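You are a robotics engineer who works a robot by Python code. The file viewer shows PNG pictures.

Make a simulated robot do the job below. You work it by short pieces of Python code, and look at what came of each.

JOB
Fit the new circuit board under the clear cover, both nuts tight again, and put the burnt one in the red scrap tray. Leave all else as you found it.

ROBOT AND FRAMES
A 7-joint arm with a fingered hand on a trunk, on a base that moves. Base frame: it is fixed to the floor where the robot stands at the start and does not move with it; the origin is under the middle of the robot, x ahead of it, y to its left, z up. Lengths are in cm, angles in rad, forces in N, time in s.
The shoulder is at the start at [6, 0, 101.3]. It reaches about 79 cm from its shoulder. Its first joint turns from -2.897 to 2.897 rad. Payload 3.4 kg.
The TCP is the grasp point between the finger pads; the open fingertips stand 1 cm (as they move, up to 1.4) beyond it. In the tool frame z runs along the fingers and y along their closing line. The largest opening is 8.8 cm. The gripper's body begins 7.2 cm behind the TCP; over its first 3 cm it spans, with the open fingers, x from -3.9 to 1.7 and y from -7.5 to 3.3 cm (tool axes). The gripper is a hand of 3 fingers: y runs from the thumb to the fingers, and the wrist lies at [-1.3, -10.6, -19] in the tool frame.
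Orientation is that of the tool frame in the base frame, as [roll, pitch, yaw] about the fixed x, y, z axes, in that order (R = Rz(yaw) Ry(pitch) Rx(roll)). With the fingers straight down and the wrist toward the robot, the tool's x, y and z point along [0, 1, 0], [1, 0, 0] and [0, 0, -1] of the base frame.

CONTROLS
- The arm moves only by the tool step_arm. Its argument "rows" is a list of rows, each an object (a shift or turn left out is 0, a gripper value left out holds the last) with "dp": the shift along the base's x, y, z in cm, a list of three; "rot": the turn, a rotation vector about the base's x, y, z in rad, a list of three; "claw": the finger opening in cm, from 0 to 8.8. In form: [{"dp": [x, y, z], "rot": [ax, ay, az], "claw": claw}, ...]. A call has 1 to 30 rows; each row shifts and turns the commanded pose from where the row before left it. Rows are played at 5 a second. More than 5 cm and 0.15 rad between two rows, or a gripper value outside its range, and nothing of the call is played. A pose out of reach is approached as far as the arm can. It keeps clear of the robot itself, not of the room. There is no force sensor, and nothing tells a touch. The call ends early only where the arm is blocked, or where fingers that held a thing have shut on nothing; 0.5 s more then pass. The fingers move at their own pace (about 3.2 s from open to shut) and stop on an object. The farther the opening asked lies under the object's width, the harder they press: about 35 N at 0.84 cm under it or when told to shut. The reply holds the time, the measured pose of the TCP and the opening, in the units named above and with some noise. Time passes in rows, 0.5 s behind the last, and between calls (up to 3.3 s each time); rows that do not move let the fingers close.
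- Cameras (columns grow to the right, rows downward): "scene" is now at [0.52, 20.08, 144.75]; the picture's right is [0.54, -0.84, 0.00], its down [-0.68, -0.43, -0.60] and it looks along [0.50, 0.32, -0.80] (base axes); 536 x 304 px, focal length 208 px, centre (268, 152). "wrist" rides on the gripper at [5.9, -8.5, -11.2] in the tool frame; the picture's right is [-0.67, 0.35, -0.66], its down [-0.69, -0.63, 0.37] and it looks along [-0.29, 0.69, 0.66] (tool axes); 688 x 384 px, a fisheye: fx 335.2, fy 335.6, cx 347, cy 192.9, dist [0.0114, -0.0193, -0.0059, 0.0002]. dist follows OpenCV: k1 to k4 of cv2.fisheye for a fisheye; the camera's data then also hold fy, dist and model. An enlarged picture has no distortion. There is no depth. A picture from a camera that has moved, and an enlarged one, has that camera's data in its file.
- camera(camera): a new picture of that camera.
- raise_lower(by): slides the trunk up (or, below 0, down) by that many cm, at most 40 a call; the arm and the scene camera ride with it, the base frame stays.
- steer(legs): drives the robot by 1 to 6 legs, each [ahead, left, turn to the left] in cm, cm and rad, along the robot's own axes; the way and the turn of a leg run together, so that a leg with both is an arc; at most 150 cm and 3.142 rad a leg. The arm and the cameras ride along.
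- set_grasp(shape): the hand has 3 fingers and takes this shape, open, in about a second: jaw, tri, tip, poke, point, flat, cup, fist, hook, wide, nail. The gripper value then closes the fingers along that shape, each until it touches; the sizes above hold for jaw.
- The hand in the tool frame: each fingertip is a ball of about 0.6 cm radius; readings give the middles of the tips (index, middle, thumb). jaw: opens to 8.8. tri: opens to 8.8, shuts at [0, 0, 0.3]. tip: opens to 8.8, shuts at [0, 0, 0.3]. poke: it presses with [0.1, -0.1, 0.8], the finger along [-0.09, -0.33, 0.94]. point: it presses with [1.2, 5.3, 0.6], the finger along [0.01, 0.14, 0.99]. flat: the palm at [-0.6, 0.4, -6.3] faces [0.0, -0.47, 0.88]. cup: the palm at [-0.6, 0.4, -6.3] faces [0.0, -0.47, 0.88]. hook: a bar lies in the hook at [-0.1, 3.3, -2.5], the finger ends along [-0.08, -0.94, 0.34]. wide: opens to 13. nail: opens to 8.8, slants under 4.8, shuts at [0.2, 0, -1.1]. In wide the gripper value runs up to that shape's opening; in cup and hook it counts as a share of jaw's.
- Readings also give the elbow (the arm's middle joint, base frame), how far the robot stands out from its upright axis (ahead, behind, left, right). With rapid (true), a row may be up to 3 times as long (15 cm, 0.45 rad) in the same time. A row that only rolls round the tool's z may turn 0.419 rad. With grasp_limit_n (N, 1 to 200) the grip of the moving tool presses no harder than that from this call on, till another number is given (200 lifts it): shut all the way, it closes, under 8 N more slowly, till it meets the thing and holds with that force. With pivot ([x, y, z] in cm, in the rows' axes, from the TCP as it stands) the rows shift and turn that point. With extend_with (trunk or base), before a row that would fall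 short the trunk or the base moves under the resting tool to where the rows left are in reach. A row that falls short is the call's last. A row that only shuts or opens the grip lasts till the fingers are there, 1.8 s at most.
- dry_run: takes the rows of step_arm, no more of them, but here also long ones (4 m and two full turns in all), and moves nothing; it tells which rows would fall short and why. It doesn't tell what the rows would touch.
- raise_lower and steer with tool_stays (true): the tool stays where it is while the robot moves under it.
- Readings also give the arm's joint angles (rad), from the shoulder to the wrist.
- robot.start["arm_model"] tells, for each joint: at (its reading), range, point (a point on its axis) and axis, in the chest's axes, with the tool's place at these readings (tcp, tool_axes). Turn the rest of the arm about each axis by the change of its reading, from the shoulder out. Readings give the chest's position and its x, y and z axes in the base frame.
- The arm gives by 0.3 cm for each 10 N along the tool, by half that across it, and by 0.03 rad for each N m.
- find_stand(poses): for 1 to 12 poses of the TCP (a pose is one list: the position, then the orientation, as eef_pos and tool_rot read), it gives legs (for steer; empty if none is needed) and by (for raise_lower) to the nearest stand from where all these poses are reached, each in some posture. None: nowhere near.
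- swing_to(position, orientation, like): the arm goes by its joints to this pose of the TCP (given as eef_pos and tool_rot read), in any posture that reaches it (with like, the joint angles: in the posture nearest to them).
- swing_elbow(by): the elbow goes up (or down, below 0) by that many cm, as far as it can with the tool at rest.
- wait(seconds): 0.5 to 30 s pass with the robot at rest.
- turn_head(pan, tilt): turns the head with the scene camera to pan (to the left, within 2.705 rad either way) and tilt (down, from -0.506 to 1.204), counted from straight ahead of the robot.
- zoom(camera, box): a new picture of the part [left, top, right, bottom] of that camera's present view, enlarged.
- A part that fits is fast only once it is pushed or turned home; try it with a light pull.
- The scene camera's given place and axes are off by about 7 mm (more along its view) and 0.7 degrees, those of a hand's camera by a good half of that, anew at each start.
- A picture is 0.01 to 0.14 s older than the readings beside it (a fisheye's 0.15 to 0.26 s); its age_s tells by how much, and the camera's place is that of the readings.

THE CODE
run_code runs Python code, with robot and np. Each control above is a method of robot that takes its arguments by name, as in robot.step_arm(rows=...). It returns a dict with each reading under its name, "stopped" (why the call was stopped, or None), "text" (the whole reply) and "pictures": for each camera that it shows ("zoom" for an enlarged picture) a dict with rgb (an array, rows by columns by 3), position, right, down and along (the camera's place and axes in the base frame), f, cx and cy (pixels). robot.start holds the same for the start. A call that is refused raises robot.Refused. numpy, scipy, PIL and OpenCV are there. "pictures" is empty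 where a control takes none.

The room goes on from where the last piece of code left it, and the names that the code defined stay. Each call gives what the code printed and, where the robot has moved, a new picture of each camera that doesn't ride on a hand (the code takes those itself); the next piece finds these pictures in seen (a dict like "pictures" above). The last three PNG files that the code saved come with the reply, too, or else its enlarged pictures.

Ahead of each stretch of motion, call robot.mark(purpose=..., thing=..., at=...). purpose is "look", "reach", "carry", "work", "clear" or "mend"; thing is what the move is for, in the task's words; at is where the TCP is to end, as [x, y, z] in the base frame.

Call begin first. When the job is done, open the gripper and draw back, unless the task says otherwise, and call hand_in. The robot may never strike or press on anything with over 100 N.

Request:
begin()

```text
The code runs in /workdir/runs/start0.
clock: 0.0
eef_pos: [38.21, -12.48, 98.16]
tool_rot: [3.141, 0.001, 1.572]
finger_gap: 8.78
shape: jaw
fingertips: [[0.54, 4.84, 0.2], [-0.96, 5.12, 0.3], [0.01, -4.98, 0.07]]
joint angles: [0.065, -0.309, -0.44, 2.286, 0.321, 0.59, -0.742]
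elbow: [0.82, -1.09, 126.94]
trunk travel left (down, up): [-48.6, 10.4]
robot x, y, heading: [-0.04, 0.29, -0.004]
stands out: [44.7, 24.5, 27.0, 23.7]
chest position: [-0.06, 0.11, 101.22]
chest axes: [[1.0, 0.0, 0.0007], [0.0, 1.0, -0.0004], [-0.0007, 0.0004, 1.0]]
head pan, tilt: [0.569, 0.932]
at 0 s; pictures: scene
```

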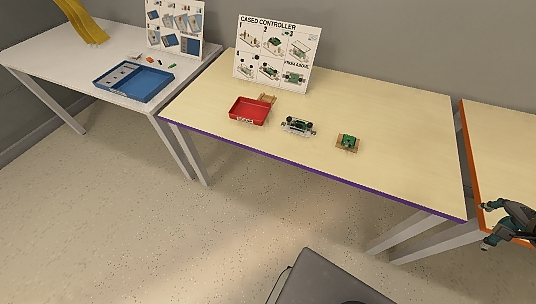

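```python
from PIL import Image
import json
def save(p,name,s=1):
    im=Image.fromarray(np.asarray(p['rgb']).astype('uint8'))
    if s!=1: im=im.resize((int(im.width*s),int(im.height*s)),Image.LANCZOS)
    im.save(name)
print(robot.start.keys())
print({k:v for k,v in robot.start.items() if k not in('pictures',)})
print({k:v for k,v in robot.start['pictures']['scene'].items() if k!='rgb'})
r=robot.zoom(camera='scene',box=[225,5,335,100]); p=r['pictures']['zoom']; save(p,'a.png'); print(p['rgb'].shape, r['text'])
r=robot.zoom(camera='scene',box=[220,85,320,145]); p=r['pictures']['zoom']; save(p,'b.png')
r=robot.zoom(camera='scene',box=[275,105,375,165]); p=r['pictures']['zoom']; save(p,'c.png')
```

```text
dict_keys(['stopped', 'text', 'clock', 'eef_pos', 'tool_rot', 'finger_gap', 'shape', 'fingertips', 'joint angles', 'elbow', 'trunk travel left (down, up)', 'robot x, y, heading', 'stands out', 'chest position', 'chest axes', 'head pan, tilt', 'pictures', 'arm_model'])
{'stopped': None, 'text': 'clock: 0.0\neef_pos: [38.21, -12.48, 98.16]\ntool_rot: [3.141, 0.001, 1.572]\nfinger_gap: 8.78\nshape: jaw\nfingertips: [[0.54, 4.84, 0.2], [-0.96, 5.12, 0.3], [0.01, -4.98, 0.07]]\njoint angles: [0.065, -0.309, -0.44, 2.286, 0.321, 0.59, -0.742]\nelbow: [0.82, -1.09, 126.94]\ntrunk travel left (down, up): [-48.6, 10.4]\nrobot x, y, heading: [-0.04, 0.29, -0.004]\nstands out: [44.7, 24.5, 27.0, 23.7]\nchest position: [-0.06, 0.11, 101.22]\nchest axes: [[1.0, 0.0, 0.0007], [0.0, 1.0, -0.0004], [-0.0007, 0.0004, 1.0]]\nhead pan, tilt: [0.569, 0.932]', 'clock': 0.0, 'eef_pos': [38.21, -12.48, 98.16], 'tool_rot': [3.141, 0.001, 1.572], 'finger_gap': 8.78, 'shape': 'jaw', 'fingertips': [[0.54, 4.84, 0.2], [-0.96, 5.12, 0.3], [0.01, -4.98, 0.07]], 'joint angles': [0.065, -0.309, -0.44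, 2.286, 0.321, 0.59, -0.742], 'elbow': [0.82, -1.09, 126.94], 'trunk travel left (down, up)': [-48.6, 10.4], 'robot x, y, heading': [-0.04, 0.29, -0.004], 'stands out': [44.7, 24.5, 27.0, 23.7], 'chest position': [-0.06, 0.11, 101.22], 'chest axes': [[1.0, 0.0, 0.0007], [0.0, 1.0, -0.0004], [-0.0007, 0.0004, 1.0]], 'head pan, tilt': [0.569, 0.932], 'arm_model': {'at': [0.06458, -0.30857, -0.43947, 2.28568, 0.32079, 0.58957, -0.74142], 'range': [[-2.86234, 2.86234], [-1.46608, 2.05949], [-2.56563, 2.56563], [0.03491, 2.56563], [-2.86234, 2.86234], [-2.00713, 2.00713], [-3.00197, 3.00197]], 'point': [[6.06, -0.03, -15.32], [6.07, -0.04, 0.03], [3.71, 0.11, 7.48], [1.05, -1.18, 25.78], [10.36, -5.94, 24.71], [27.84, -13.87, 15.89], [32.05, -13.87, 10.29]], 'axis': [[-0.0007, 0.0004, -1.0], [0.0646, 0.9979, 0.0003], [-0.3024, 0.0193, 0.953], [0.4631, 0.8768, 0.1292], [0.8274, -0.3754, -0.4177], [0.5397, 0.7373, 0.4063], [0.6012, 0.0002, -0.7991]], 'slides': [False, False, False, False, False, False, False], 'tcp': [38.41, -12.6, -3.1], 'tool_axes': [[0.0, 1.0, 0.0003], [1.0, 0.0, -0.0007], [-0.0007, 0.0003, -1.0]]}}
{'position': array([  0.52,  20.08, 144.75]), 'right': array([ 5.386e-01, -8.425e-01,  7.000e-04]), 'down': array([-0.6763, -0.4328, -0.5961]), 'along': array([ 0.5025,  0.3206, -0.8029]), 'f': 208.5, 'cx': 268.0, 'cy': 152.0, 'age_s': 0.019}
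(304, 536, 3) 3.20 times; it has an f, cx and cy of its own
at 0 s; pictures: a.png, b.png, c.png
```

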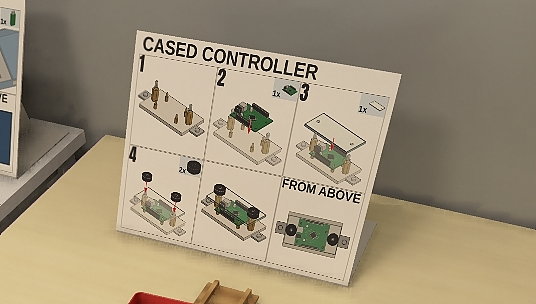

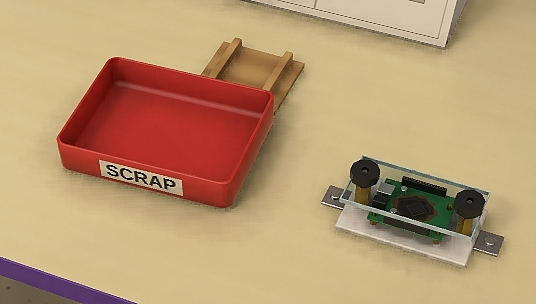

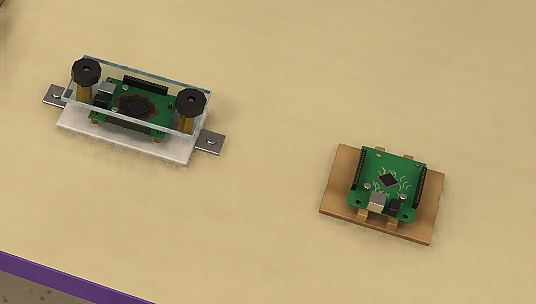

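```python
def zoomgrid(cam,boxes,name,cols=2,s=1):
    ims=[];ps=[]
    for b in boxes:
        p=robot.zoom(camera=cam,box=b)['pictures']['zoom']; ps.append(p); ims.append(Image.fromarray(p['rgb'].astype('uint8')))
    w=max(i.width for i in ims);h=max(i.height for i in ims)
    rows=(len(ims)+cols-1)//cols
    G=Image.new('RGB',(w*cols,h*rows))
    for k,i in enumerate(ims): G.paste(i,((k%cols)*w,(k//cols)*h))
    if s!=1: G=G.resize((int(G.width*s),int(G.height*s)),Image.LANCZOS)
    G.save(name); return ps
zoomgrid('scene',[[232,18,284,58],[270,22,322,66],[230,48,282,90],[268,55,320,97]],'a.png',s=1.5)
ps0=zoomgrid('scene',[[274,112,322,140]],'b.png',cols=1,s=2.5)
ps1=zoomgrid('scene',[[324,129,372,157]],'c.png',cols=1,s=2.5)
```

```text
at 0 s; pictures: a.png, b.png, c.png
```

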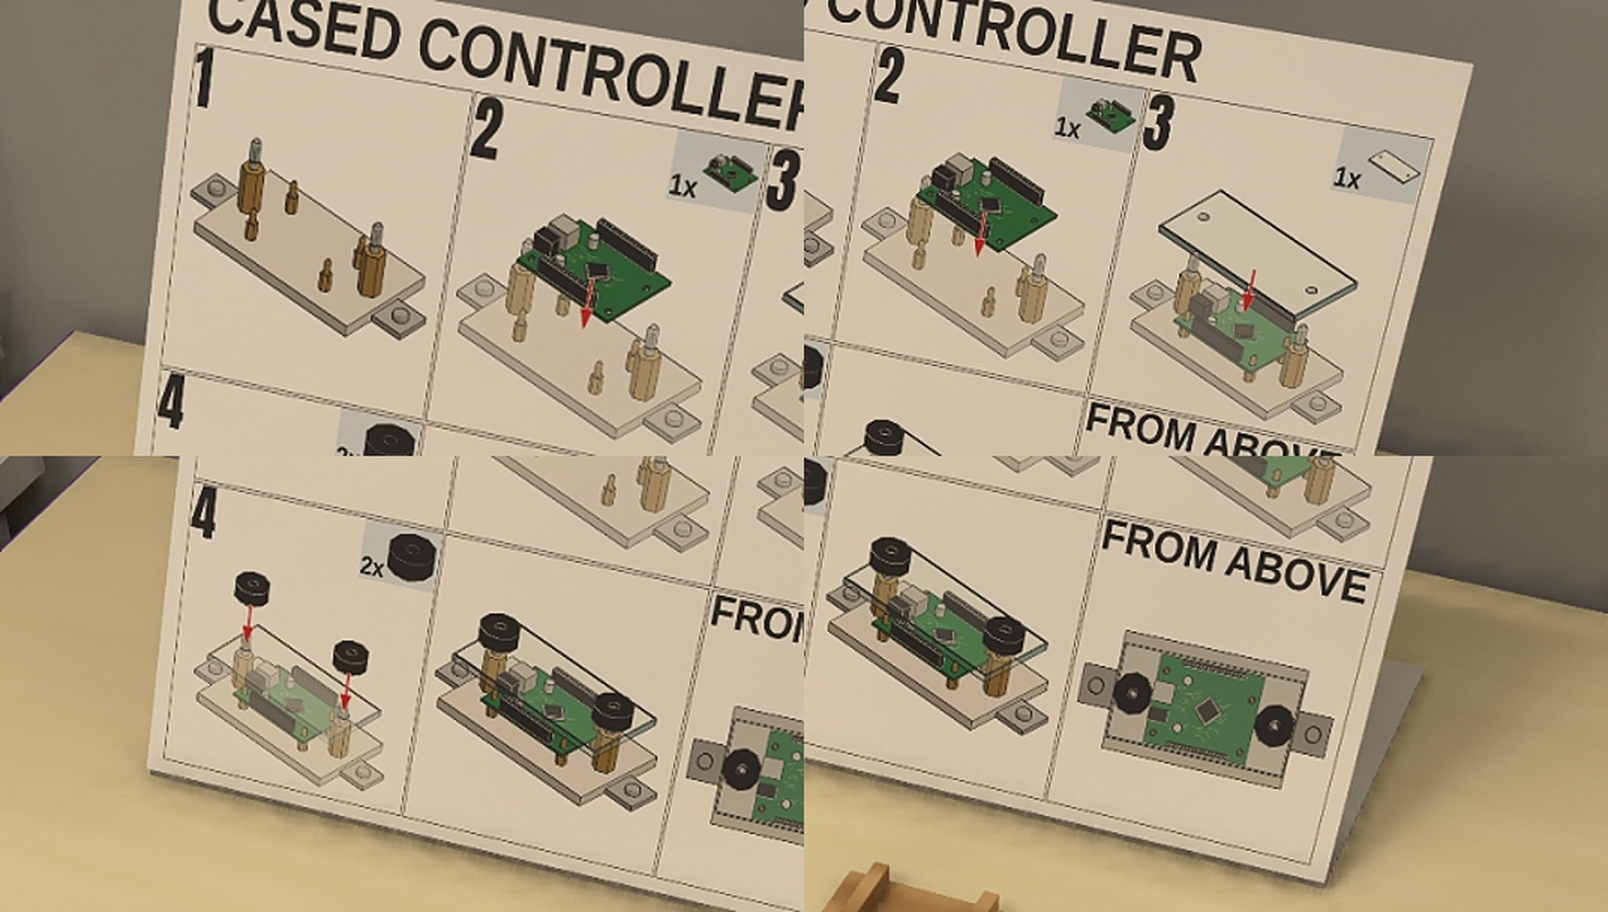

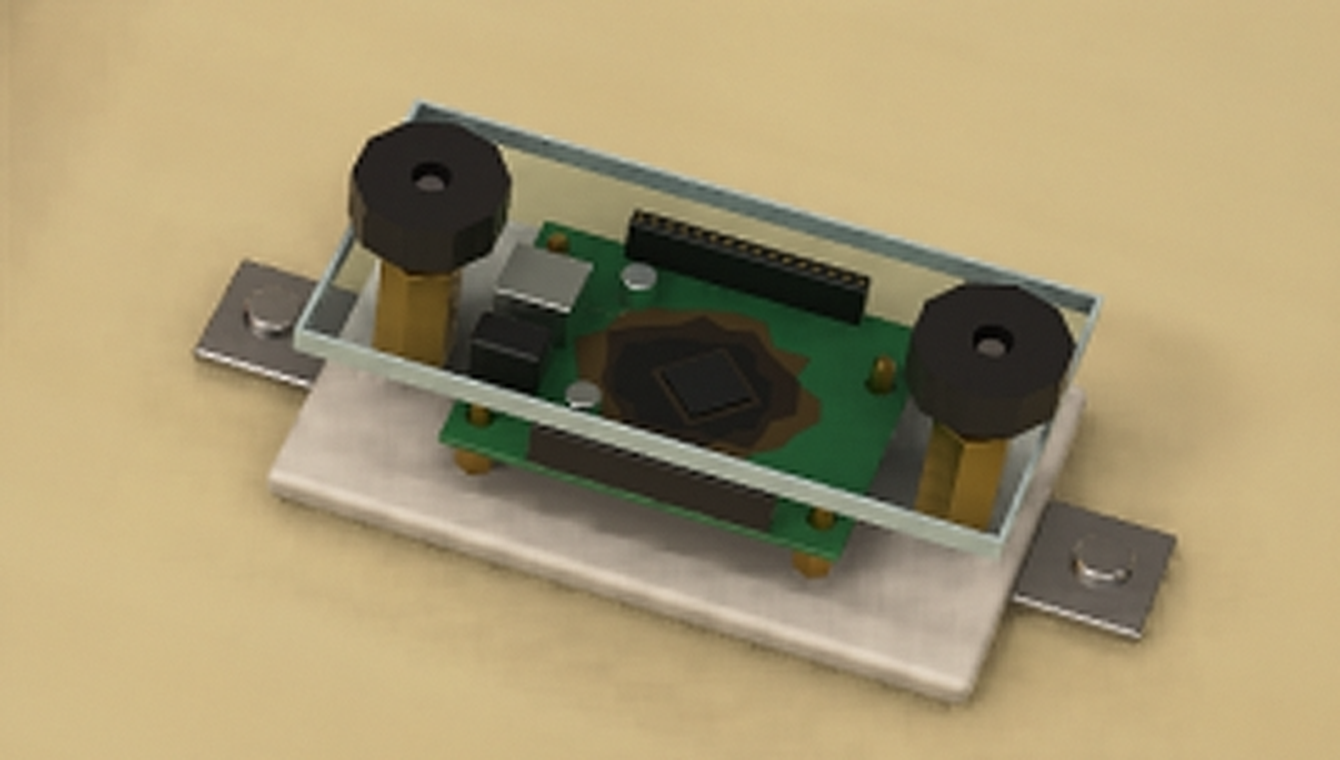

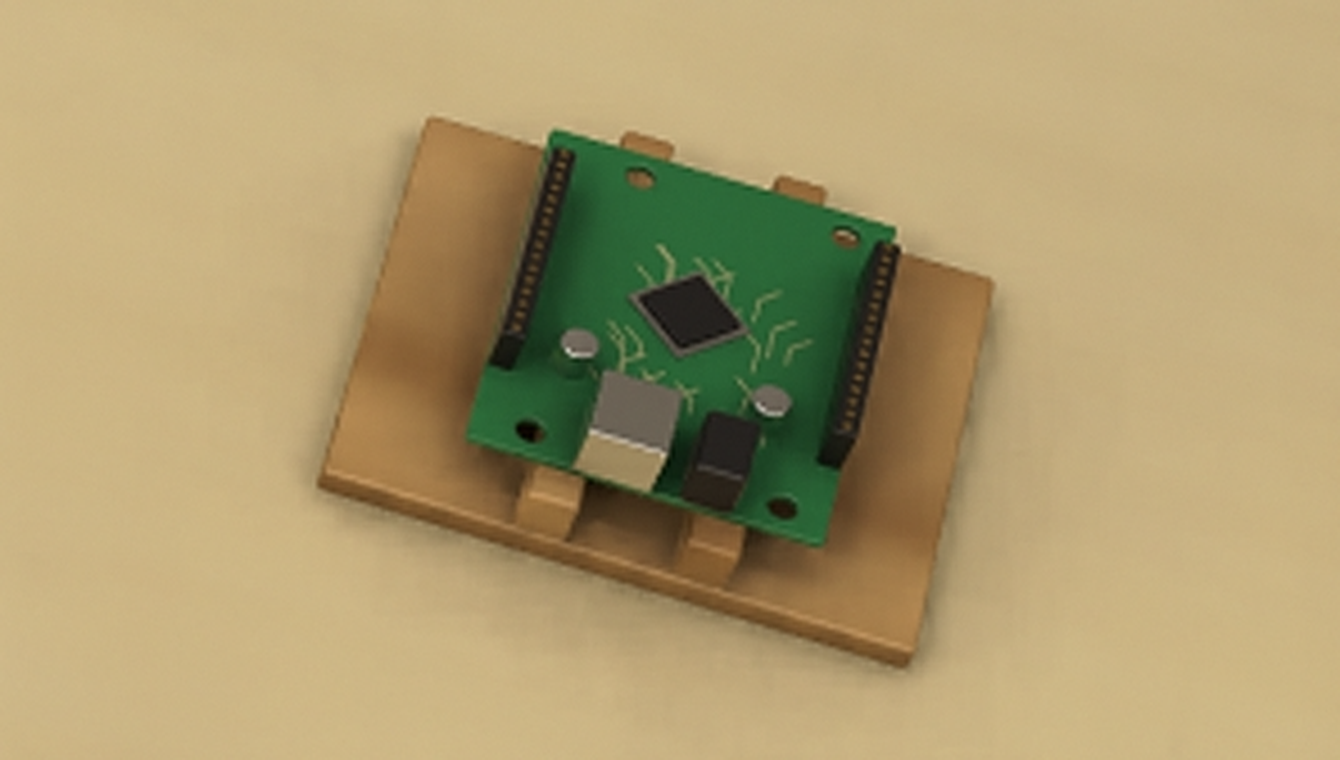

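```python
import cv2
from scipy.spatial.transform import Rotation as Rot
np.set_printoptions(precision=3,suppress=True,linewidth=160)
def ray(p,u,v):
    if p.get('dist') is not None and 'fish' in str(p.get('model','')):
        K=np.array([[p['f'],0,p['cx']],[0,p.get('fy',p['f']),p['cy']],[0,0,1.]])
        x,y=cv2.fisheye.undistortPoints(np.array([[[u,v]]],float),K,np.array(p['dist'],float))[0,0]
    else:
        x=(u-p['cx'])/p['f'];y=(v-p['cy'])/p.get('fy',p['f'])
    d=np.array(p['along'])+x*np.array(p['right'])+y*np.array(p['down'])
    return np.array(p['position'],float),d/np.linalg.norm(d)
def onz(p,u,v,z):
    o,d=ray(p,u,v); return o+d*(z-o[2])/d[2]
w=robot.camera(camera='wrist'); pw=w['pictures']['wrist']; save(pw,'a.png',2)
print({k:v for k,v in pw.items() if k!='rgb'})
s0=robot.start['pictures']['scene']; save(s0,'b.png',3)
for z in (72,76,80):
    print(z,[onz(s0,u,v,z)[:2] for u,v in [(297,127),(348,143),(250,110),(158,116),(467,220),(459,100),(226,48)]])
print([onz(s0,u,v,0) for u,v in [(208,186),(191,180),(368,252),(390,263)]])
print({k:v for k,v in ps0[0].items() if k!='rgb'})
```

```text
{'position': array([ 29.83,  -6.53, 109.28]), 'right': array([ 0.349, -0.669,  0.656]), 'down': array([-0.629, -0.686, -0.366]), 'along': array([ 0.695, -0.285, -0.66 ]), 'f': 335.2, 'cx': 347.0, 'cy': 192.9, 'fy': 335.6, 'dist': array([ 0.011, -0.019, -0.006,  0.   ]), 'model': 'fisheye', 'age_s': 0.196}
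72 [array([66.026, 45.478]), array([69.66, 21.58]), array([63.613, 71.271]), array([ 35.331, 107.317]), array([ 58.623, -25.517]), array([130.145, -18.126]), array([105.73 , 121.672])]
76 [array([62.424, 44.081]), array([65.859, 21.498]), array([60.144, 68.457]), array([ 33.417, 102.521]), array([ 55.429, -23.01 ]), array([123.018, -16.025]), array([ 99.945, 116.086])]
80 [array([58.822, 42.685]), array([62.057, 21.415]), array([56.675, 65.642]), array([31.503, 97.724]), array([ 52.234, -20.503]), array([115.891, -13.925]), array([ 94.16, 110.5 ])]
[array([38.66 , 99.258,  0.   ]), array([ 35.391, 114.091,   0.   ]), array([ 58.562, -18.626,   0.   ]), array([ 59.67 , -31.984,   0.   ])]
{'position': array([  0.52,  20.08, 144.75]), 'right': array([ 0.539, -0.843,  0.001]), 'down': array([-0.676, -0.433, -0.596]), 'along': array([ 0.502,  0.321, -0.803]), 'f': 2263.5, 'cx': -57.7, 'cy': 434.3, 'age_s': 0.019}
at 0 s; pictures: a.png, b.png
```

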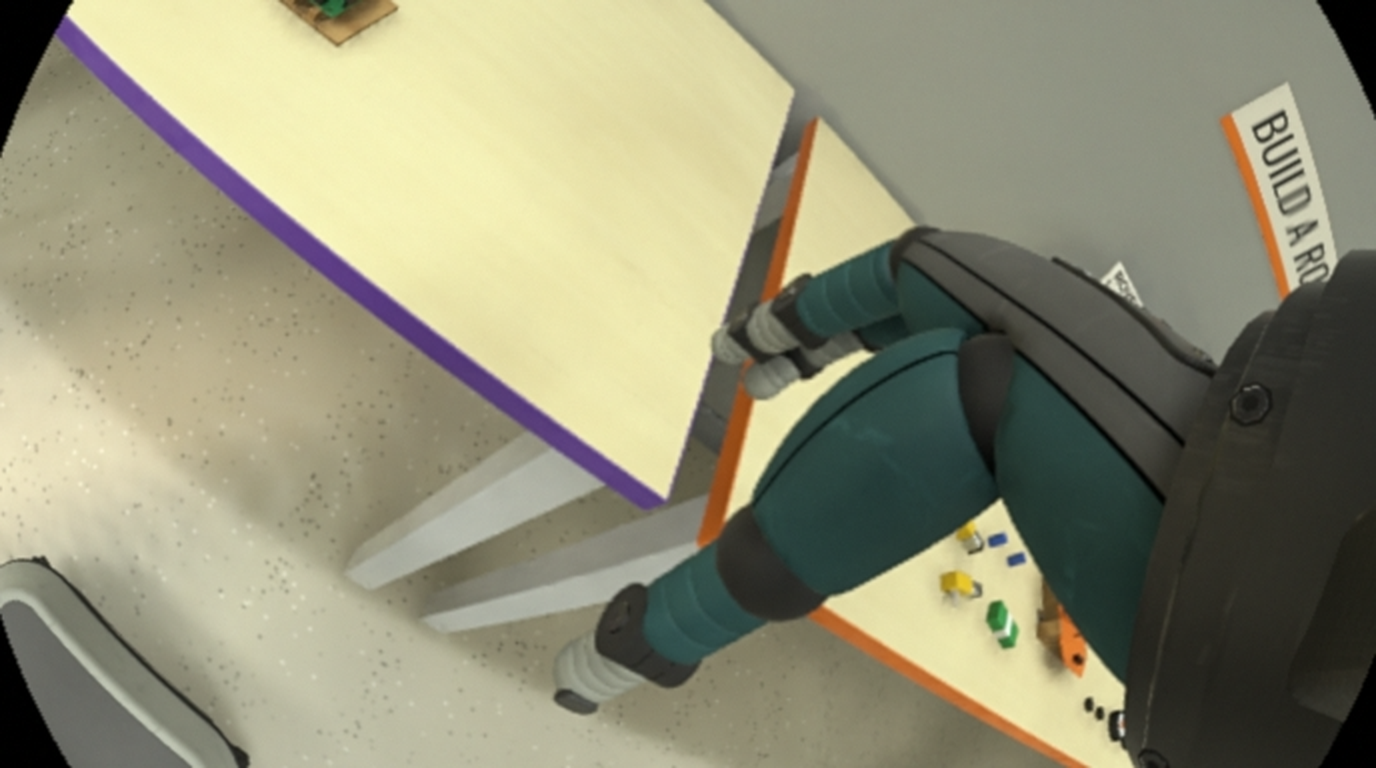

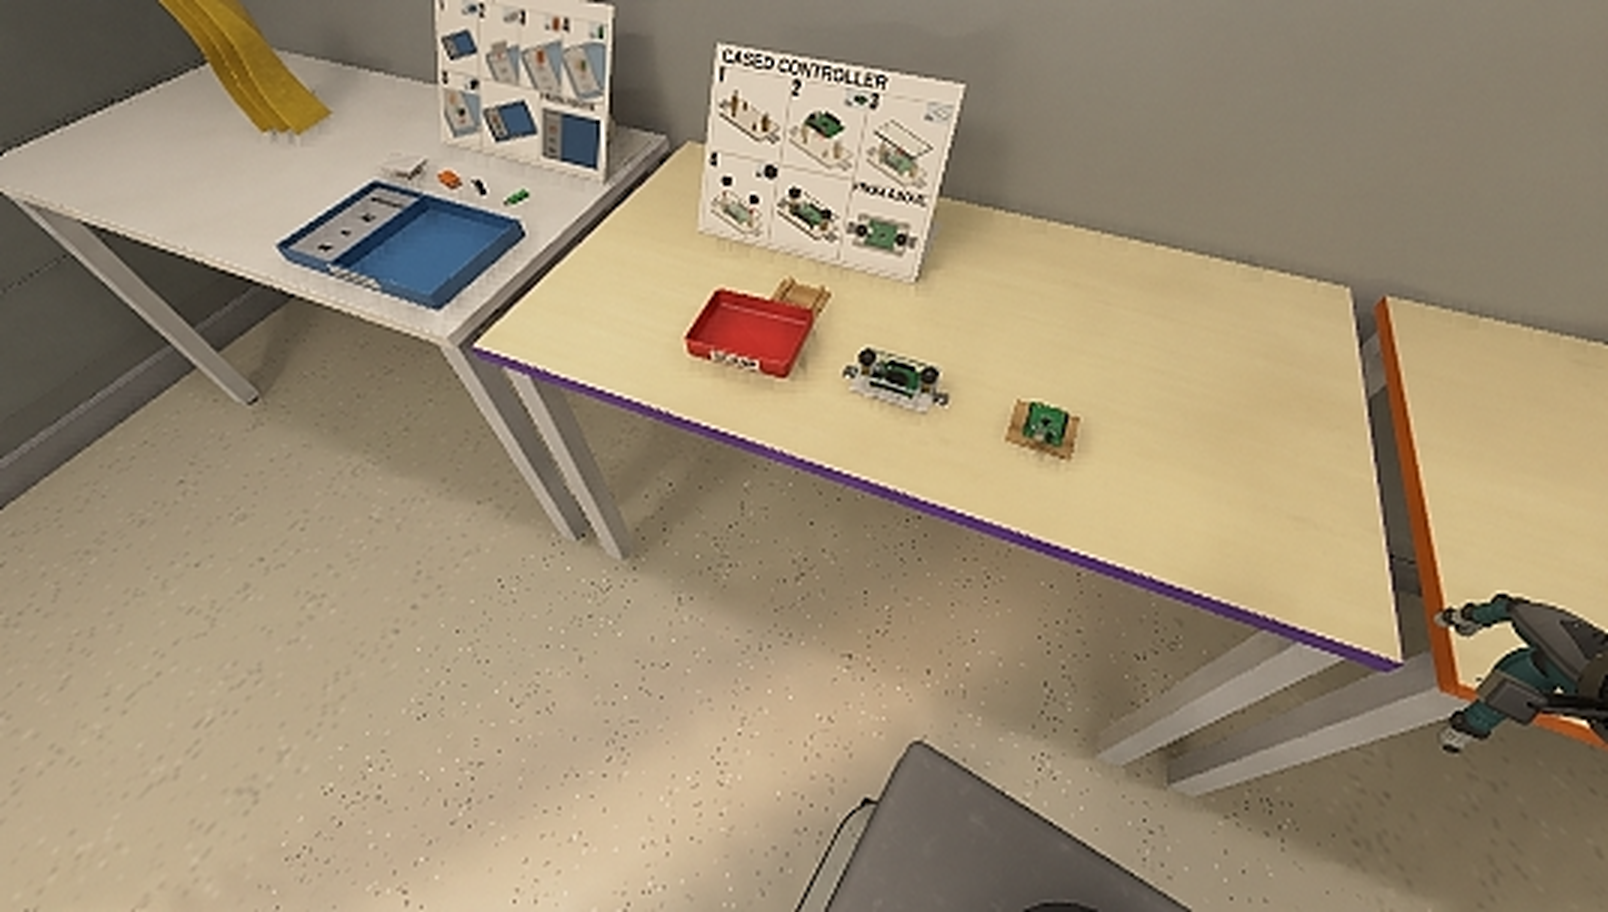

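```python
def tri(obs):
    A=np.zeros((3,3));b=np.zeros(3);R=[]
    for p,u,v in obs:
        o,d=ray(p,u,v);M=np.eye(3)-np.outer(d,d);A+=M;b+=M@o;R.append((o,M))
    X=np.linalg.solve(A,b);return X,[round(float(np.linalg.norm(M@(X-o))),3) for o,M in R]
def S(p,u,v,s): return (p,(u+.5)/s-.5,(v+.5)/s-.5)
print(tri([S(s0,1402,661,3),S(pw,667,498,2)]))
print(tri([S(s0,1351,288,3),S(pw,794,92,2)]))
print(tri([S(ps1[0],911,665,2.5),S(pw,338,45,2)]))
print(tri([S(ps1[0],994,283,2.5),S(pw,398,7,2)]))
for z in (73,75):
    print(z)
    for n,(u,v) in dict(FL=(474,346),FR=(1402,661),BR=(1351,288),BL=(692,142),card1=(698,233),card2=(917,280),tray1=(688,360),tray2=(790,378),rest=(803,300)).items():
        print(n,onz(*S(s0,u,v,3),z))
    for n,(u,v,h) in dict(b1=(270,492,0),b2=(968,702,0),ear1=(195,357,0),ear2=(1141,637,0),ear2b=(1177,537,0.2),nutL=(430,177,5.3),nutR=(992,340,5.3)).items():
        print(n,onz(*S(ps0[0],u,v,2.5),z+h))
    for n,(u,v,h) in dict(r1=(318,488,0),r2=(911,665,0),r3=(994,283,0.4),r4=(428,117,.4),c1=(467,439,1.5),c2=(823,543,1.5),c3=(896,228,1.5),c4=(552,129,1.5)).items():
        print(n,onz(*S(ps1[0],u,v,2.5),z+h))
```

```text
(array([ 55.816, -23.337,  75.474]), [0.026, 0.026])
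(array([129.68 , -13.114,  72.927]), [0.17, 0.17])
(array([63.532, 16.467, 75.219]), [0.251, 0.251])
(array([71.461, 17.809, 75.334]), [0.167, 0.167])
73
FL [ 35.238 106.823  73.   ]
FR [ 57.825 -24.891  73.   ]
BR [129.799 -13.251  73.   ]
BL [106.937 118.646  73.   ]
card1 [79.938 95.501 73.   ]
card2 [89.947 53.145 73.   ]
tray1 [51.676 75.141 73.   ]
tray2 [57.219 59.076 73.   ]
rest [74.164 67.519 73.   ]
b1 [59.929 49.596 73.   ]
b2 [62.103 37.449 73.   ]
ear1 [61.981 52.298 73.   ]
ear2 [64.965 35.632 73.   ]
ear2b [67.172 36.028 73.2  ]
nutL [63.094 48.725 78.3  ]
nutR [64.737 39.226 78.3  ]
r1 [63.508 25.568 73.   ]
r2 [65.196 16.387 73.   ]
r3 [73.197 17.784 73.4  ]
r4 [71.646 26.965 73.4  ]
c1 [64.397 23.835 74.5  ]
c2 [65.417 18.39  74.5  ]
c3 [72.366 19.538 74.5  ]
c4 [71.403 25.034 74.5  ]
75
FL [ 34.271 104.405  75.   ]
FR [ 56.227 -23.637  75.   ]
BR [126.195 -12.322  75.   ]
BL [103.971 115.898  75.   ]
card1 [77.725 93.399 75.   ]
card2 [87.454 52.224 75.   ]
tray1 [50.25  73.606 75.   ]
tray2 [55.639 57.989 75.   ]
rest [72.111 66.196 75.   ]
b1 [58.273 48.773 75.   ]
b2 [60.386 36.965 75.   ]
ear1 [60.268 51.399 75.   ]
ear2 [63.168 35.199 75.   ]
ear2b [65.309 35.583 75.2  ]
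nutL [61.211 47.863 80.3  ]
nutR [62.805 38.65  80.3  ]
r1 [61.752 25.415 75.   ]
r2 [63.393 16.49  75.   ]
r3 [71.16  17.848 75.4  ]
r4 [69.652 26.772 75.4  ]
c1 [62.578 23.728 76.5  ]
c2 [63.569 18.438 76.5  ]
c3 [70.321 19.553 76.5  ]
c4 [69.385 24.893 76.5  ]
at 0 s; pictures: none, as the robot has not moved
```

```python
cur=np.array(robot.start['eef_pos'])
for tgt in ([45,0,81],):
    for sg in (1,-1):
        rows=[{'dp':list(np.array(tgt)-cur)}]+[{'rot':[0,0,sg*0.2]} for i in range(20)]
        r=robot.dry_run(rows=rows); print(tgt,sg,r)
```

```text
[45, 0, 81] 1 {'stopped': None, 'text': 'would fall short: row 21 (row 21: joint 6, 7 at its end (1 is at the shoulder); short by 0.2 cm and 0.157 rad; another posture of the arm reaches the last pose; with extend_with the robot looks for a place from which the rows are in reach)\nfingertips at the last pose, as now bent (base frame): [[42.3, -4.1, 80.8], [41.2, -3.3, 80.7], [48.4, 3.7, 80.9]]', 'would fall short': 'row 21 (row 21: joint 6, 7 at its end (1 is at the shoulder); short by 0.2 cm and 0.157 rad; another posture of the arm reaches the last pose; with extend_with the robot looks for a place from which the rows are in reach)', 'fingertips at the last pose, as now bent (base frame)': [[42.3, -4.1, 80.8], [41.2, -3.3, 80.7], [48.4, 3.7, 80.9]], 'pictures': {}}
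[45, 0, 81] -1 {'stopped': None, 'text': 'every row is in reach\nfingertips at the last pose, as now bent (base frame): [[41.6, 3.3, 80.8], [42.6, 4.3, 80.7], [48.4, -3.9, 80.9]]', 'every row is in reach': '', 'fingertips at the last pose, as now bent (base frame)': [[41.6, 3.3, 80.8], [42.6, 4.3, 80.7], [48.4, -3.9, 80.9]], 'pictures': {}}
at 0 s; pictures: scene
```

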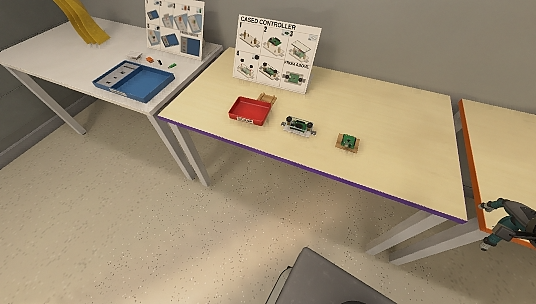

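```python
for x in (42,46,50):
  for y in (-10,0,10):
    out=[]
    for sg in (1,-1):
        rows=[{'dp':list(np.array([x,y,80])-cur)}]+[{'rot':[0,0,sg*0.2]} for i in range(28)]
        r=robot.dry_run(rows=rows); out.append(r['text'].split('\n')[0][:150])
    print(x,y);print('  ',out[0]);print('  ',out[1])
```

```text
42 -10
   would fall short: row 20, 21, 22, 23, 24, 25, 26, 27, 28, 29 (row 20: joint 6, 7 at its end (1 is at the shoulder); short by 0.1 cm and 0.157 rad; ano
   every row is in reach
42 0
   would fall short: row 22, 23, 24, 25, 26, 27, 28, 29 (row 22: joint 6, 7 at its end (1 is at the shoulder); short by 0.2 cm and 0.227 rad; another pos
   every row is in reach
42 10
   every row is in reach
   every row is in reach
46 -10
   would fall short: row 19, 20, 21, 22, 23, 24, 25, 26, 27, 28, 29 (row 19: joint 6, 7 at its end (1 is at the shoulder); short by 0.2 cm and 0.105 rad;
   every row is in reach
46 0
   would fall short: row 21, 22, 23, 24, 25, 26, 27, 28, 29 (row 21: joint 6, 7 at its end (1 is at the shoulder); short by 0.2 cm and 0.209 rad; another
   every row is in reach
46 10
   every row is in reach
   every row is in reach
50 -10
   would fall short: row 18, 19, 20, 21, 22, 23, 24, 25, 26, 27, 28, 29 (row 18: joint 6, 7 at its end (1 is at the shoulder); short by 0.1 cm and 0.175 
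   every row is in reach
50 0
   would fall short: row 19, 20, 21, 22, 23, 24, 25, 26, 27, 28, 29 (row 19: joint 6, 7 at its end (1 is at the shoulder); short by 0.1 cm and 0.052 rad;
   every row is in reach
50 10
   would fall short: row 20, 21, 22, 23, 24, 25, 26, 27, 28, 29 (row 20: joint 6, 7 at its end (1 is at the shoulder); short by 0.2 cm and 0.105 rad; ano
   every row is in reach
at 0 s; pictures: scene
```

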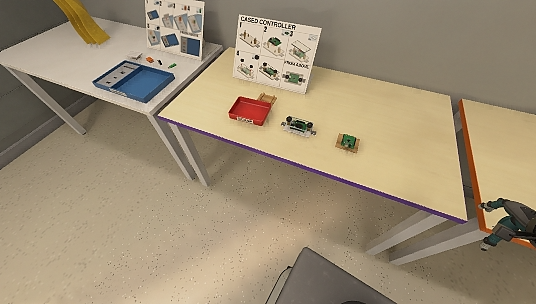

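```python
AM=robot.start['arm_model']
Q0=np.array(AM['at']);PT=np.array(AM['point']);AX=np.array(AM['axis']);AX/=np.linalg.norm(AX,axis=1)[:,None];RG=np.array(AM['range'])
R0=np.array([[0,1,0],[1,0,0],[0,0,-1.]]).T
def fk(q):
    R=np.eye(3);t=np.zeros(3);pts=[];axs=[]
    for i in range(7):
        p=R@PT[i]+t;a=R@AX[i];pts.append(p);axs.append(a)
        Ri=Rot.from_rotvec(a*(q[i]-Q0[i])).as_matrix()
        R=Ri@R;t=Ri@(t-p)+p
    return R@np.array(AM['tcp'])+t,R@np.array(AM['tool_axes']).T,np.array(pts),np.array(axs)
def Rz(a): return Rot.from_rotvec([0,0,a]).as_matrix()
def ik(q,P,Rd,n=40):
    q=q.copy()
    for _ in range(n):
        p,R,pts,axs=fk(q)
        e=np.r_[(P-p)/30,Rot.from_matrix(Rd@R.T).as_rotvec()]
        J=np.vstack([np.cross(axs,p-pts).T/30,axs.T])
        Ji=J.T@np.linalg.inv(J@J.T+1e-4*np.eye(6))
        q+=np.clip(Ji@e,-.2,.2); q=np.clip(q,RG[:,0],RG[:,1])
    return q,np.linalg.norm(e)
for P in ([45,0,80-101.2],):
  for sg in (1,-1):
    q=Q0.copy()
    for k in range(0,41):
        q,e=ik(q,np.array(P),Rz(sg*0.1*k)@R0)
        if k%4==0:
            pts=fk(q)[2]; print(round(sg*.1*k,1),q,round(e,3),pts[3]+[0,0,101.2],pts[5]+[0,0,101.2])
```

```text
0.0 [ 0.507  0.342  0.476  2.36   0.482 -0.195 -0.612] 0.0 [ 16.975  -4.308 124.733] [34.417 -1.264 98.983]
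0.4 [ 1.022  0.532  0.889  2.288 -0.043 -0.019 -0.672] 0.0 [ 16.205 -11.514 122.562] [35.744 -5.286 98.983]
0.8 [ 1.214  0.787  1.067  2.144 -0.268  0.281 -0.954] 0.0 [ 15.738 -17.377 118.415] [38.534 -8.473 98.983]
1.2 [ 1.213  0.993  1.138  1.958 -0.377  0.63  -1.245] 0.0 [ 16.888 -20.124 114.229] [ 42.345 -10.322  98.983]
1.6 [ 1.117  1.13   1.167  1.756 -0.442  0.967 -1.521] 0.0 [ 19.485 -20.341 111.092] [ 46.575 -10.542  98.983]
2.0 [ 0.977  1.218  1.175  1.565 -0.508  1.27  -1.787] 0.0 [ 22.617 -18.897 108.975] [50.556 -9.096 98.983]
2.4 [ 0.829  1.27   1.173  1.409 -0.595  1.524 -2.057] 0.0 [ 25.467 -16.528 107.657] [53.661 -6.214 98.983]
2.8 [ 0.699  1.293  1.165  1.318 -0.713  1.714 -2.338] 0.0 [ 27.54  -13.99  107.047] [55.398 -2.351 98.982]
3.2 [ 0.608  1.288  1.156  1.312 -0.858  1.828 -2.626] 0.0 [ 28.699 -11.976 107.138] [55.493  1.884 98.982]
3.6 [ 0.563  1.259  1.152  1.395 -1.021  1.866 -2.907] 0.0 [ 29.051 -10.863 107.877] [53.931  5.822 98.981]
4.0 [ 0.634  1.427  1.377  1.544 -1.403  2.007 -3.002] 0.116 [ 28.892 -12.658 104.29 ] [50.963  8.821 98.993]
-0.0 [ 0.507  0.342  0.476  2.36   0.482 -0.195 -0.612] 0.0 [ 16.975  -4.308 124.733] [34.417 -1.264 98.983]
-0.4 [ 0.035  0.32   0.142  2.341  1.263 -0.348 -0.859] 0.0 [ 17.501   0.043 124.871] [34.76   2.956 98.983]
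-0.8 [-0.051  0.385  0.174  2.236  1.759 -0.608 -0.921] 0.0 [ 18.941   1.203 124.085] [36.719  6.711 98.983]
-1.2 [-0.083  0.485  0.206  2.071  2.063 -0.868 -0.834] 0.0 [ 21.069   1.902 122.697] [39.986  9.406 98.983]
-1.6 [-0.095  0.597  0.207  1.876  2.299 -1.098 -0.7  ] 0.0 [ 23.344   2.31  120.869] [44.045 10.616 98.983]
-2.0 [-0.087  0.707  0.189  1.675  2.508 -1.295 -0.539] 0.0 [ 25.429   2.278 118.821] [48.255 10.15  98.983]
-2.4 [-0.056  0.804  0.163  1.495  2.708 -1.451 -0.35 ] 0.0 [ 27.116   1.689 116.84 ] [51.951  8.081 98.983]
-2.8 [ 0.043  0.881  0.209  1.363  2.862 -1.56  -0.1  ] 0.0 [ 28.31   -0.292 115.19 ] [54.55   4.736 98.982]
-3.2 [ 0.296  0.963  0.483  1.304  2.862 -1.605  0.274] 0.0 [ 28.648  -5.256 113.58 ] [55.641  0.643 98.982]
-3.6 [ 0.526  1.026  0.717  1.336  2.862 -1.539  0.642] 0.0 [ 27.615  -9.954 112.499] [55.052 -3.552 98.981]
-4.0 [ 0.742  1.058  0.893  1.449  2.862 -1.375  0.982] 0.0 [ 25.38  -14.117 112.112] [52.876 -7.186 98.98 ]
at 0 s; pictures: none, as the robot has not moved
```

```python
ps2=zoomgrid('scene',[[243,86,291,114]],'c.png',cols=1,s=2.5)
robot.mark(purpose='reach',thing='cased controller',at=[57.4,29.8,98.2])
r=robot.steer(legs=[[20.6,33.8,0.172]]); print(r['text'])
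robot.mark(purpose='look',thing='cased controller',at=r['eef_pos'])
r=robot.turn_head(pan=-0.35,tilt=0.93); print(r['text'])
s1=robot.camera(camera='scene')['pictures']['scene']; save(s1,'a.png',3)
print({k:v for k,v in s1.items() if k!='rgb'})
w=robot.camera(camera='wrist'); pw1=w['pictures']['wrist']; save(pw1,'b.png',2); print(w['text'],w.keys())
```

```text
clock: 2.5
eef_pos: [57.28, 29.53, 98.13]
tool_rot: [3.141, 0.0, 1.745]
finger_gap: 8.79
shape: jaw
fingertips: [[0.54, 4.84, 0.2], [-0.96, 5.12, 0.3], [0.01, -4.98, 0.07]]
joint angles: [0.065, -0.309, -0.442, 2.286, 0.321, 0.59, -0.744]
elbow: [18.83, 34.26, 126.88]
trunk travel left (down, up): [-48.6, 10.4]
robot x, y, heading: [17.85, 35.25, 0.176]
stands out: [44.6, 25.2, 26.9, 26.9]
chest position: [17.39, 35.25, 101.16]
chest axes: [[0.9848, 0.1739, 0.001], [-0.1739, 0.9848, 0.0002], [-0.001, -0.0003, 1.0]]
head pan, tilt: [0.569, 0.932]
clock: 4.1
eef_pos: [57.29, 29.57, 98.12]
tool_rot: [3.141, 0.0, 1.745]
finger_gap: 8.79
shape: jaw
fingertips: [[0.54, 4.84, 0.2], [-0.96, 5.12, 0.3], [0.01, -4.98, 0.07]]
joint angles: [0.065, -0.309, -0.442, 2.286, 0.321, 0.59, -0.744]
elbow: [18.83, 34.26, 126.88]
trunk travel left (down, up): [-48.6, 10.4]
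robot x, y, heading: [17.84, 35.23, 0.176]
stands out: [44.7, 25.2, 26.0, 26.9]
chest position: [17.4, 35.29, 101.16]
chest axes: [[0.9848, 0.1738, 0.0007], [-0.1738, 0.9848, -0.0003], [-0.0007, 0.0002, 1.0]]
head pan, tilt: [-0.349, 0.932]
{'position': array([ 16.51,  48.4 , 144.76]), 'right': array([-0.174, -0.985,  0.   ]), 'down': array([-0.79 ,  0.139, -0.597]), 'along': array([ 0.588, -0.104, -0.802]), 'f': 208.5, 'cx': 268.0, 'cy': 152.0, 'age_s': 0.026}
taken dict_keys(['stopped', 'text', 'taken', 'pictures'])
at 4 s; pictures: scene, c.png, a.png, b.png
```

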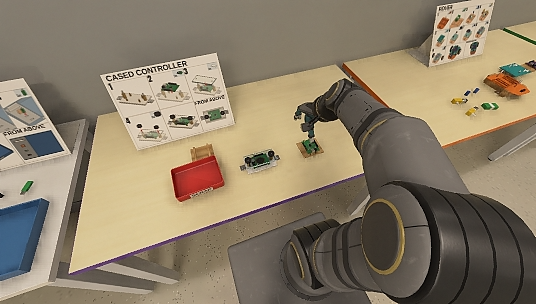

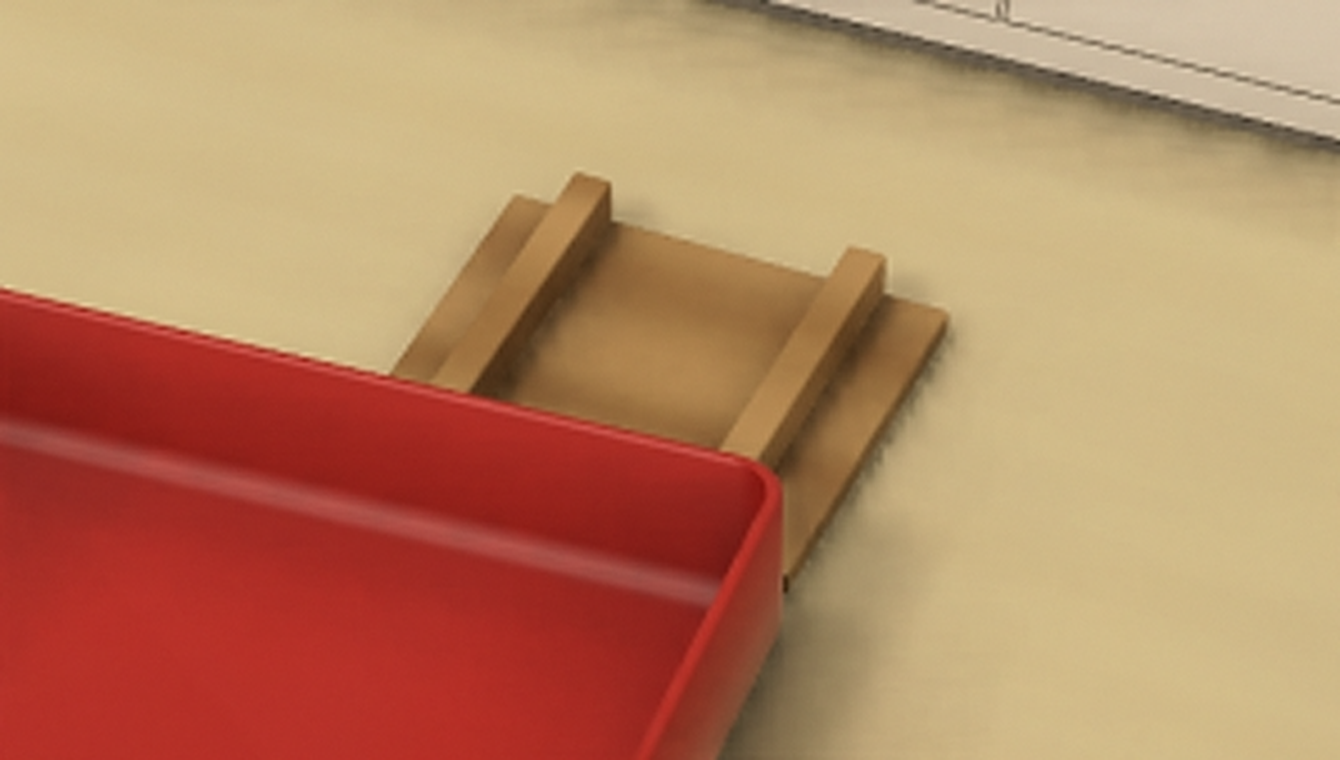

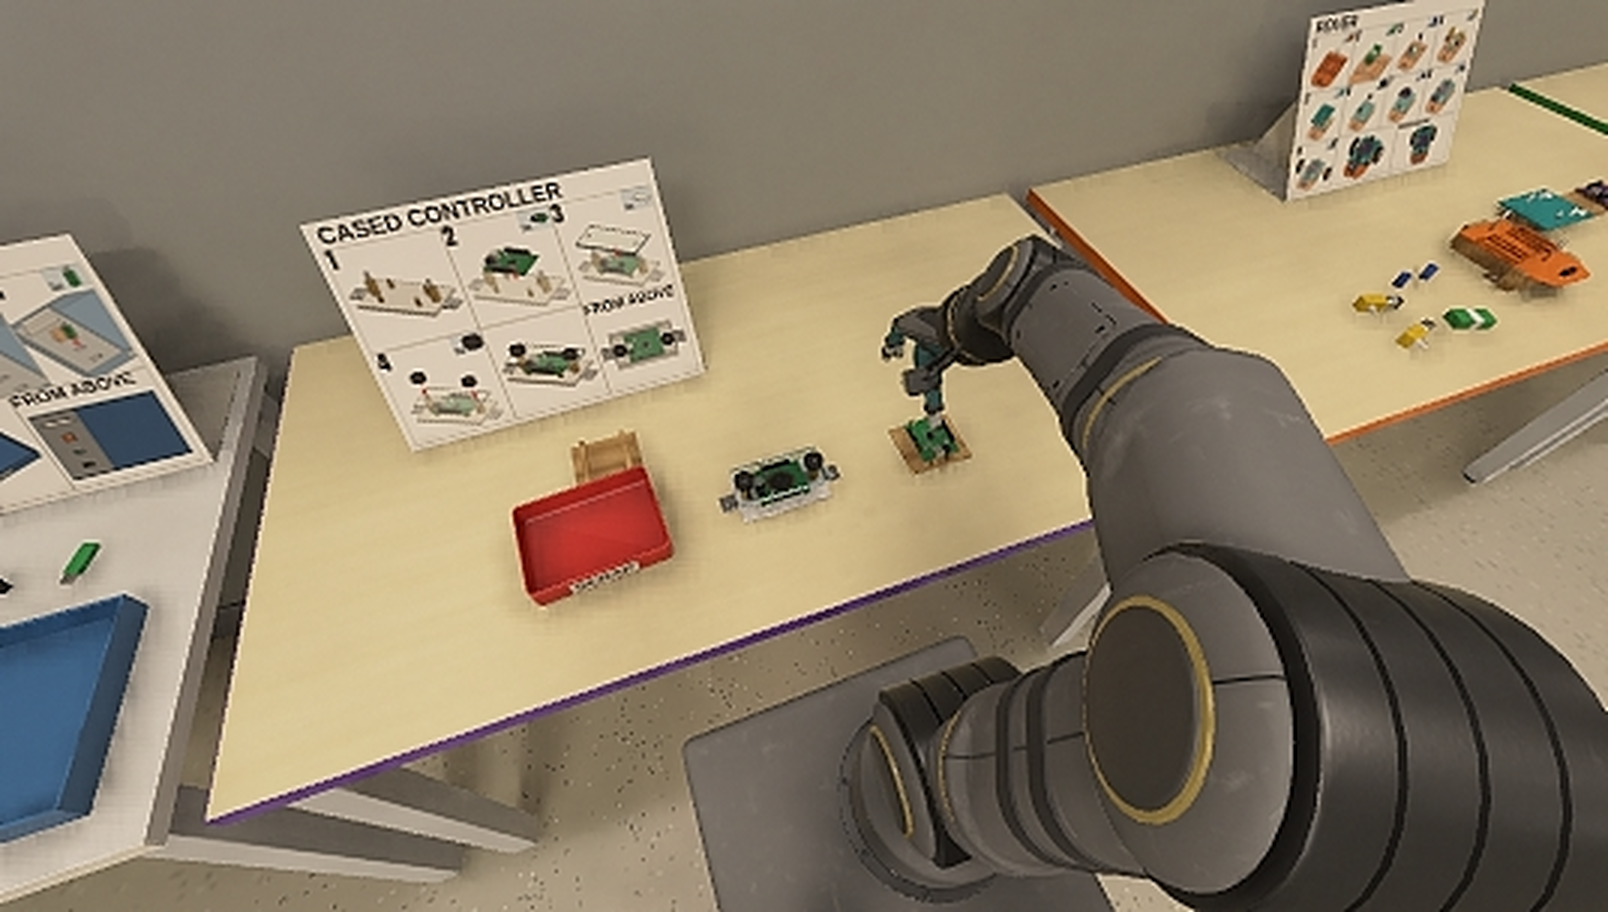

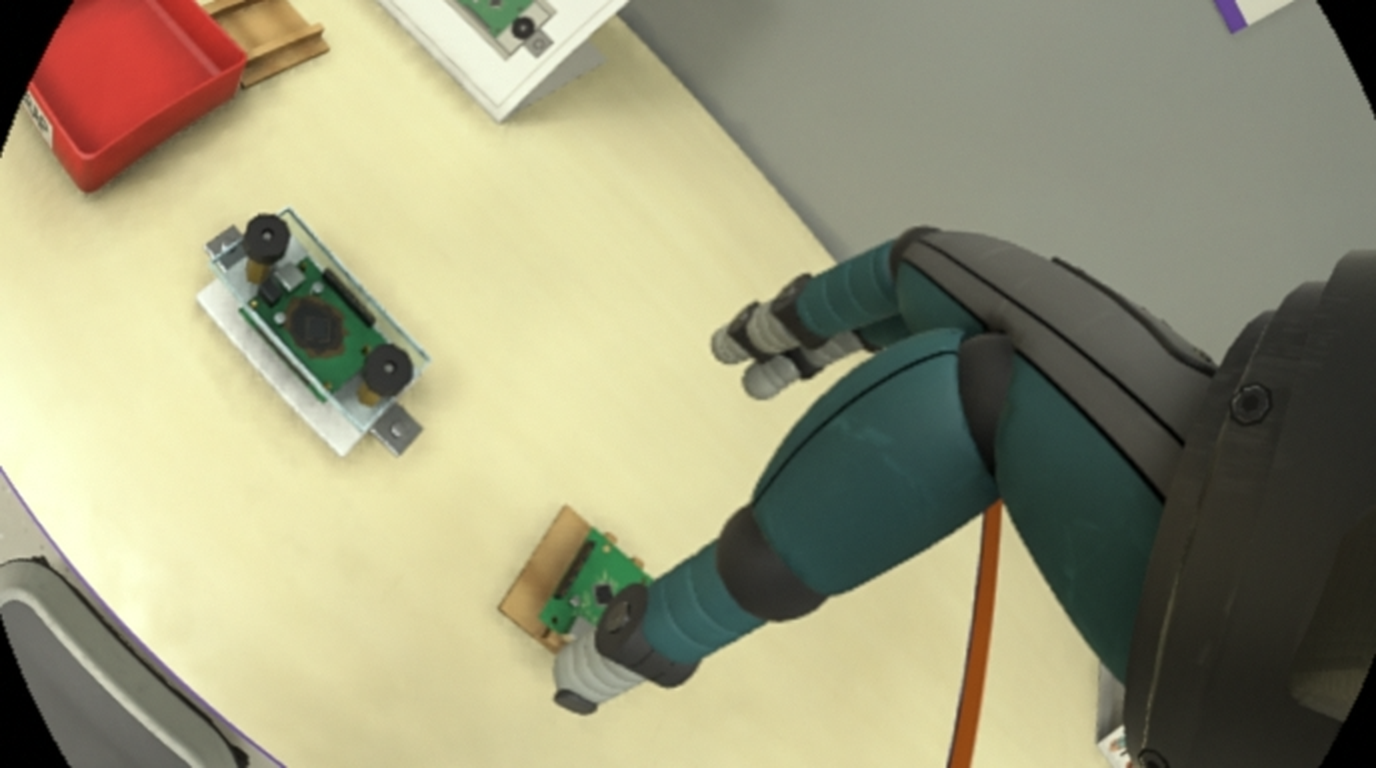

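```python
DB={}
def Z(name,cam,box,s=2,file=None):
    r=robot.zoom(camera=cam,box=[float(b) for b in box]);p=r['pictures']['zoom'];p['s']=s;p['cam']=cam;DB[name]=p
    save(p,file or name+'.png',s); print(name,r['text'][:40],p['rgb'].shape,{k:v for k,v in p.items() if k not in('rgb','s','cam')}); return p
ps0[0]['s']=2.5;ps1[0]['s']=2.5;ps2[0]['s']=2.5
DB['s0c']=ps0[0];DB['s0n']=ps1[0];DB['s0r']=ps2[0]
Z('s1c','scene',[234,146,286,176],2.5)
Z('w1c','wrist',[90,95,225,235],3)
for i in range(4):
    p=robot.camera(camera='wrist')['pictures']['wrist'];print(repr(p['position'].tolist()),p['right'].tolist())
```

```text
s1c 10.13 times; it has an f, cx and cy of i (304, 536, 3) {'position': array([ 16.51,  48.4 , 144.76]), 'right': array([-0.174, -0.985,  0.   ]), 'down': array([-0.79 ,  0.139, -0.597]), 'along': array([ 0.588, -0.104, -0.802]), 'f': 2112.6, 'cx': 349.1, 'cy': 60.8, 'age_s': 0.026}
w1c 3.28 times; it has an f, cx and cy of it (688, 688, 3) {'position': array([ 48.15,  34.01, 109.48]), 'right': array([ 0.459, -0.598,  0.656]), 'down': array([-0.501, -0.785, -0.365]), 'along': array([ 0.734, -0.161, -0.66 ]), 'f': 1099.9, 'cx': 1107.5, 'cy': 467.2, 'age_s': 0.203}
[48.15, 34.01, 109.48] [0.4593, -0.5983, 0.6565]
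[48.15, 34.01, 109.48] [0.4593, -0.5983, 0.6565]
[48.15, 34.01, 109.48] [0.4593, -0.5983, 0.6565]
[48.15, 34.01, 109.48] [0.4593, -0.5983, 0.6565]
at 4 s; pictures: s1c.png
```

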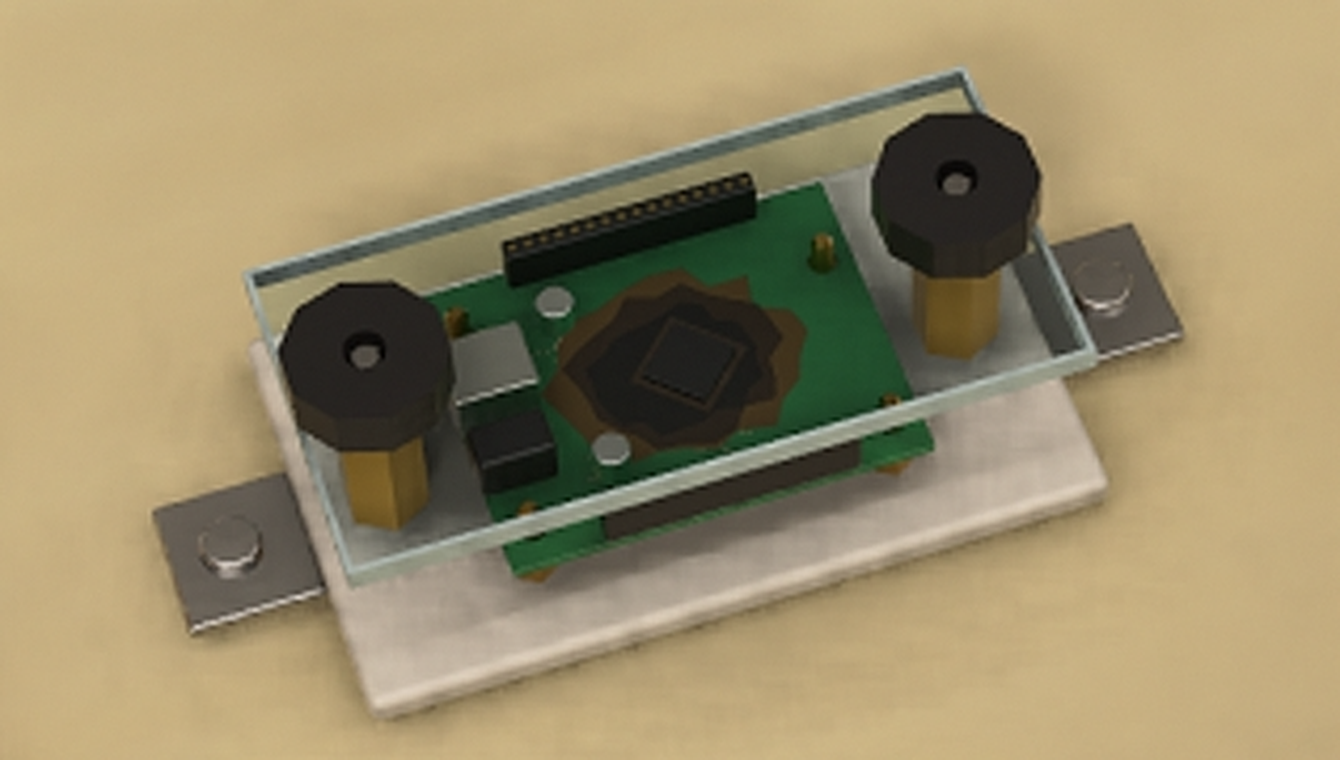

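```python
DB['w1c']['s']=2; save(DB['w1c'],'w1c.png',2)
Z('s1r','scene',[165,135,235,207],3)
```

```text
s1r 4.22 times; it has an f, cx and cy of it (304, 536, 3) {'position': array([ 16.51,  48.4 , 144.76]), 'right': array([-0.174, -0.985,  0.   ]), 'down': array([-0.79 ,  0.139, -0.597]), 'along': array([ 0.588, -0.104, -0.802]), 'f': 880.3, 'cx': 555.1, 'cy': 71.8, 'age_s': 0.026}
at 4 s; pictures: w1c.png, s1r.png
```

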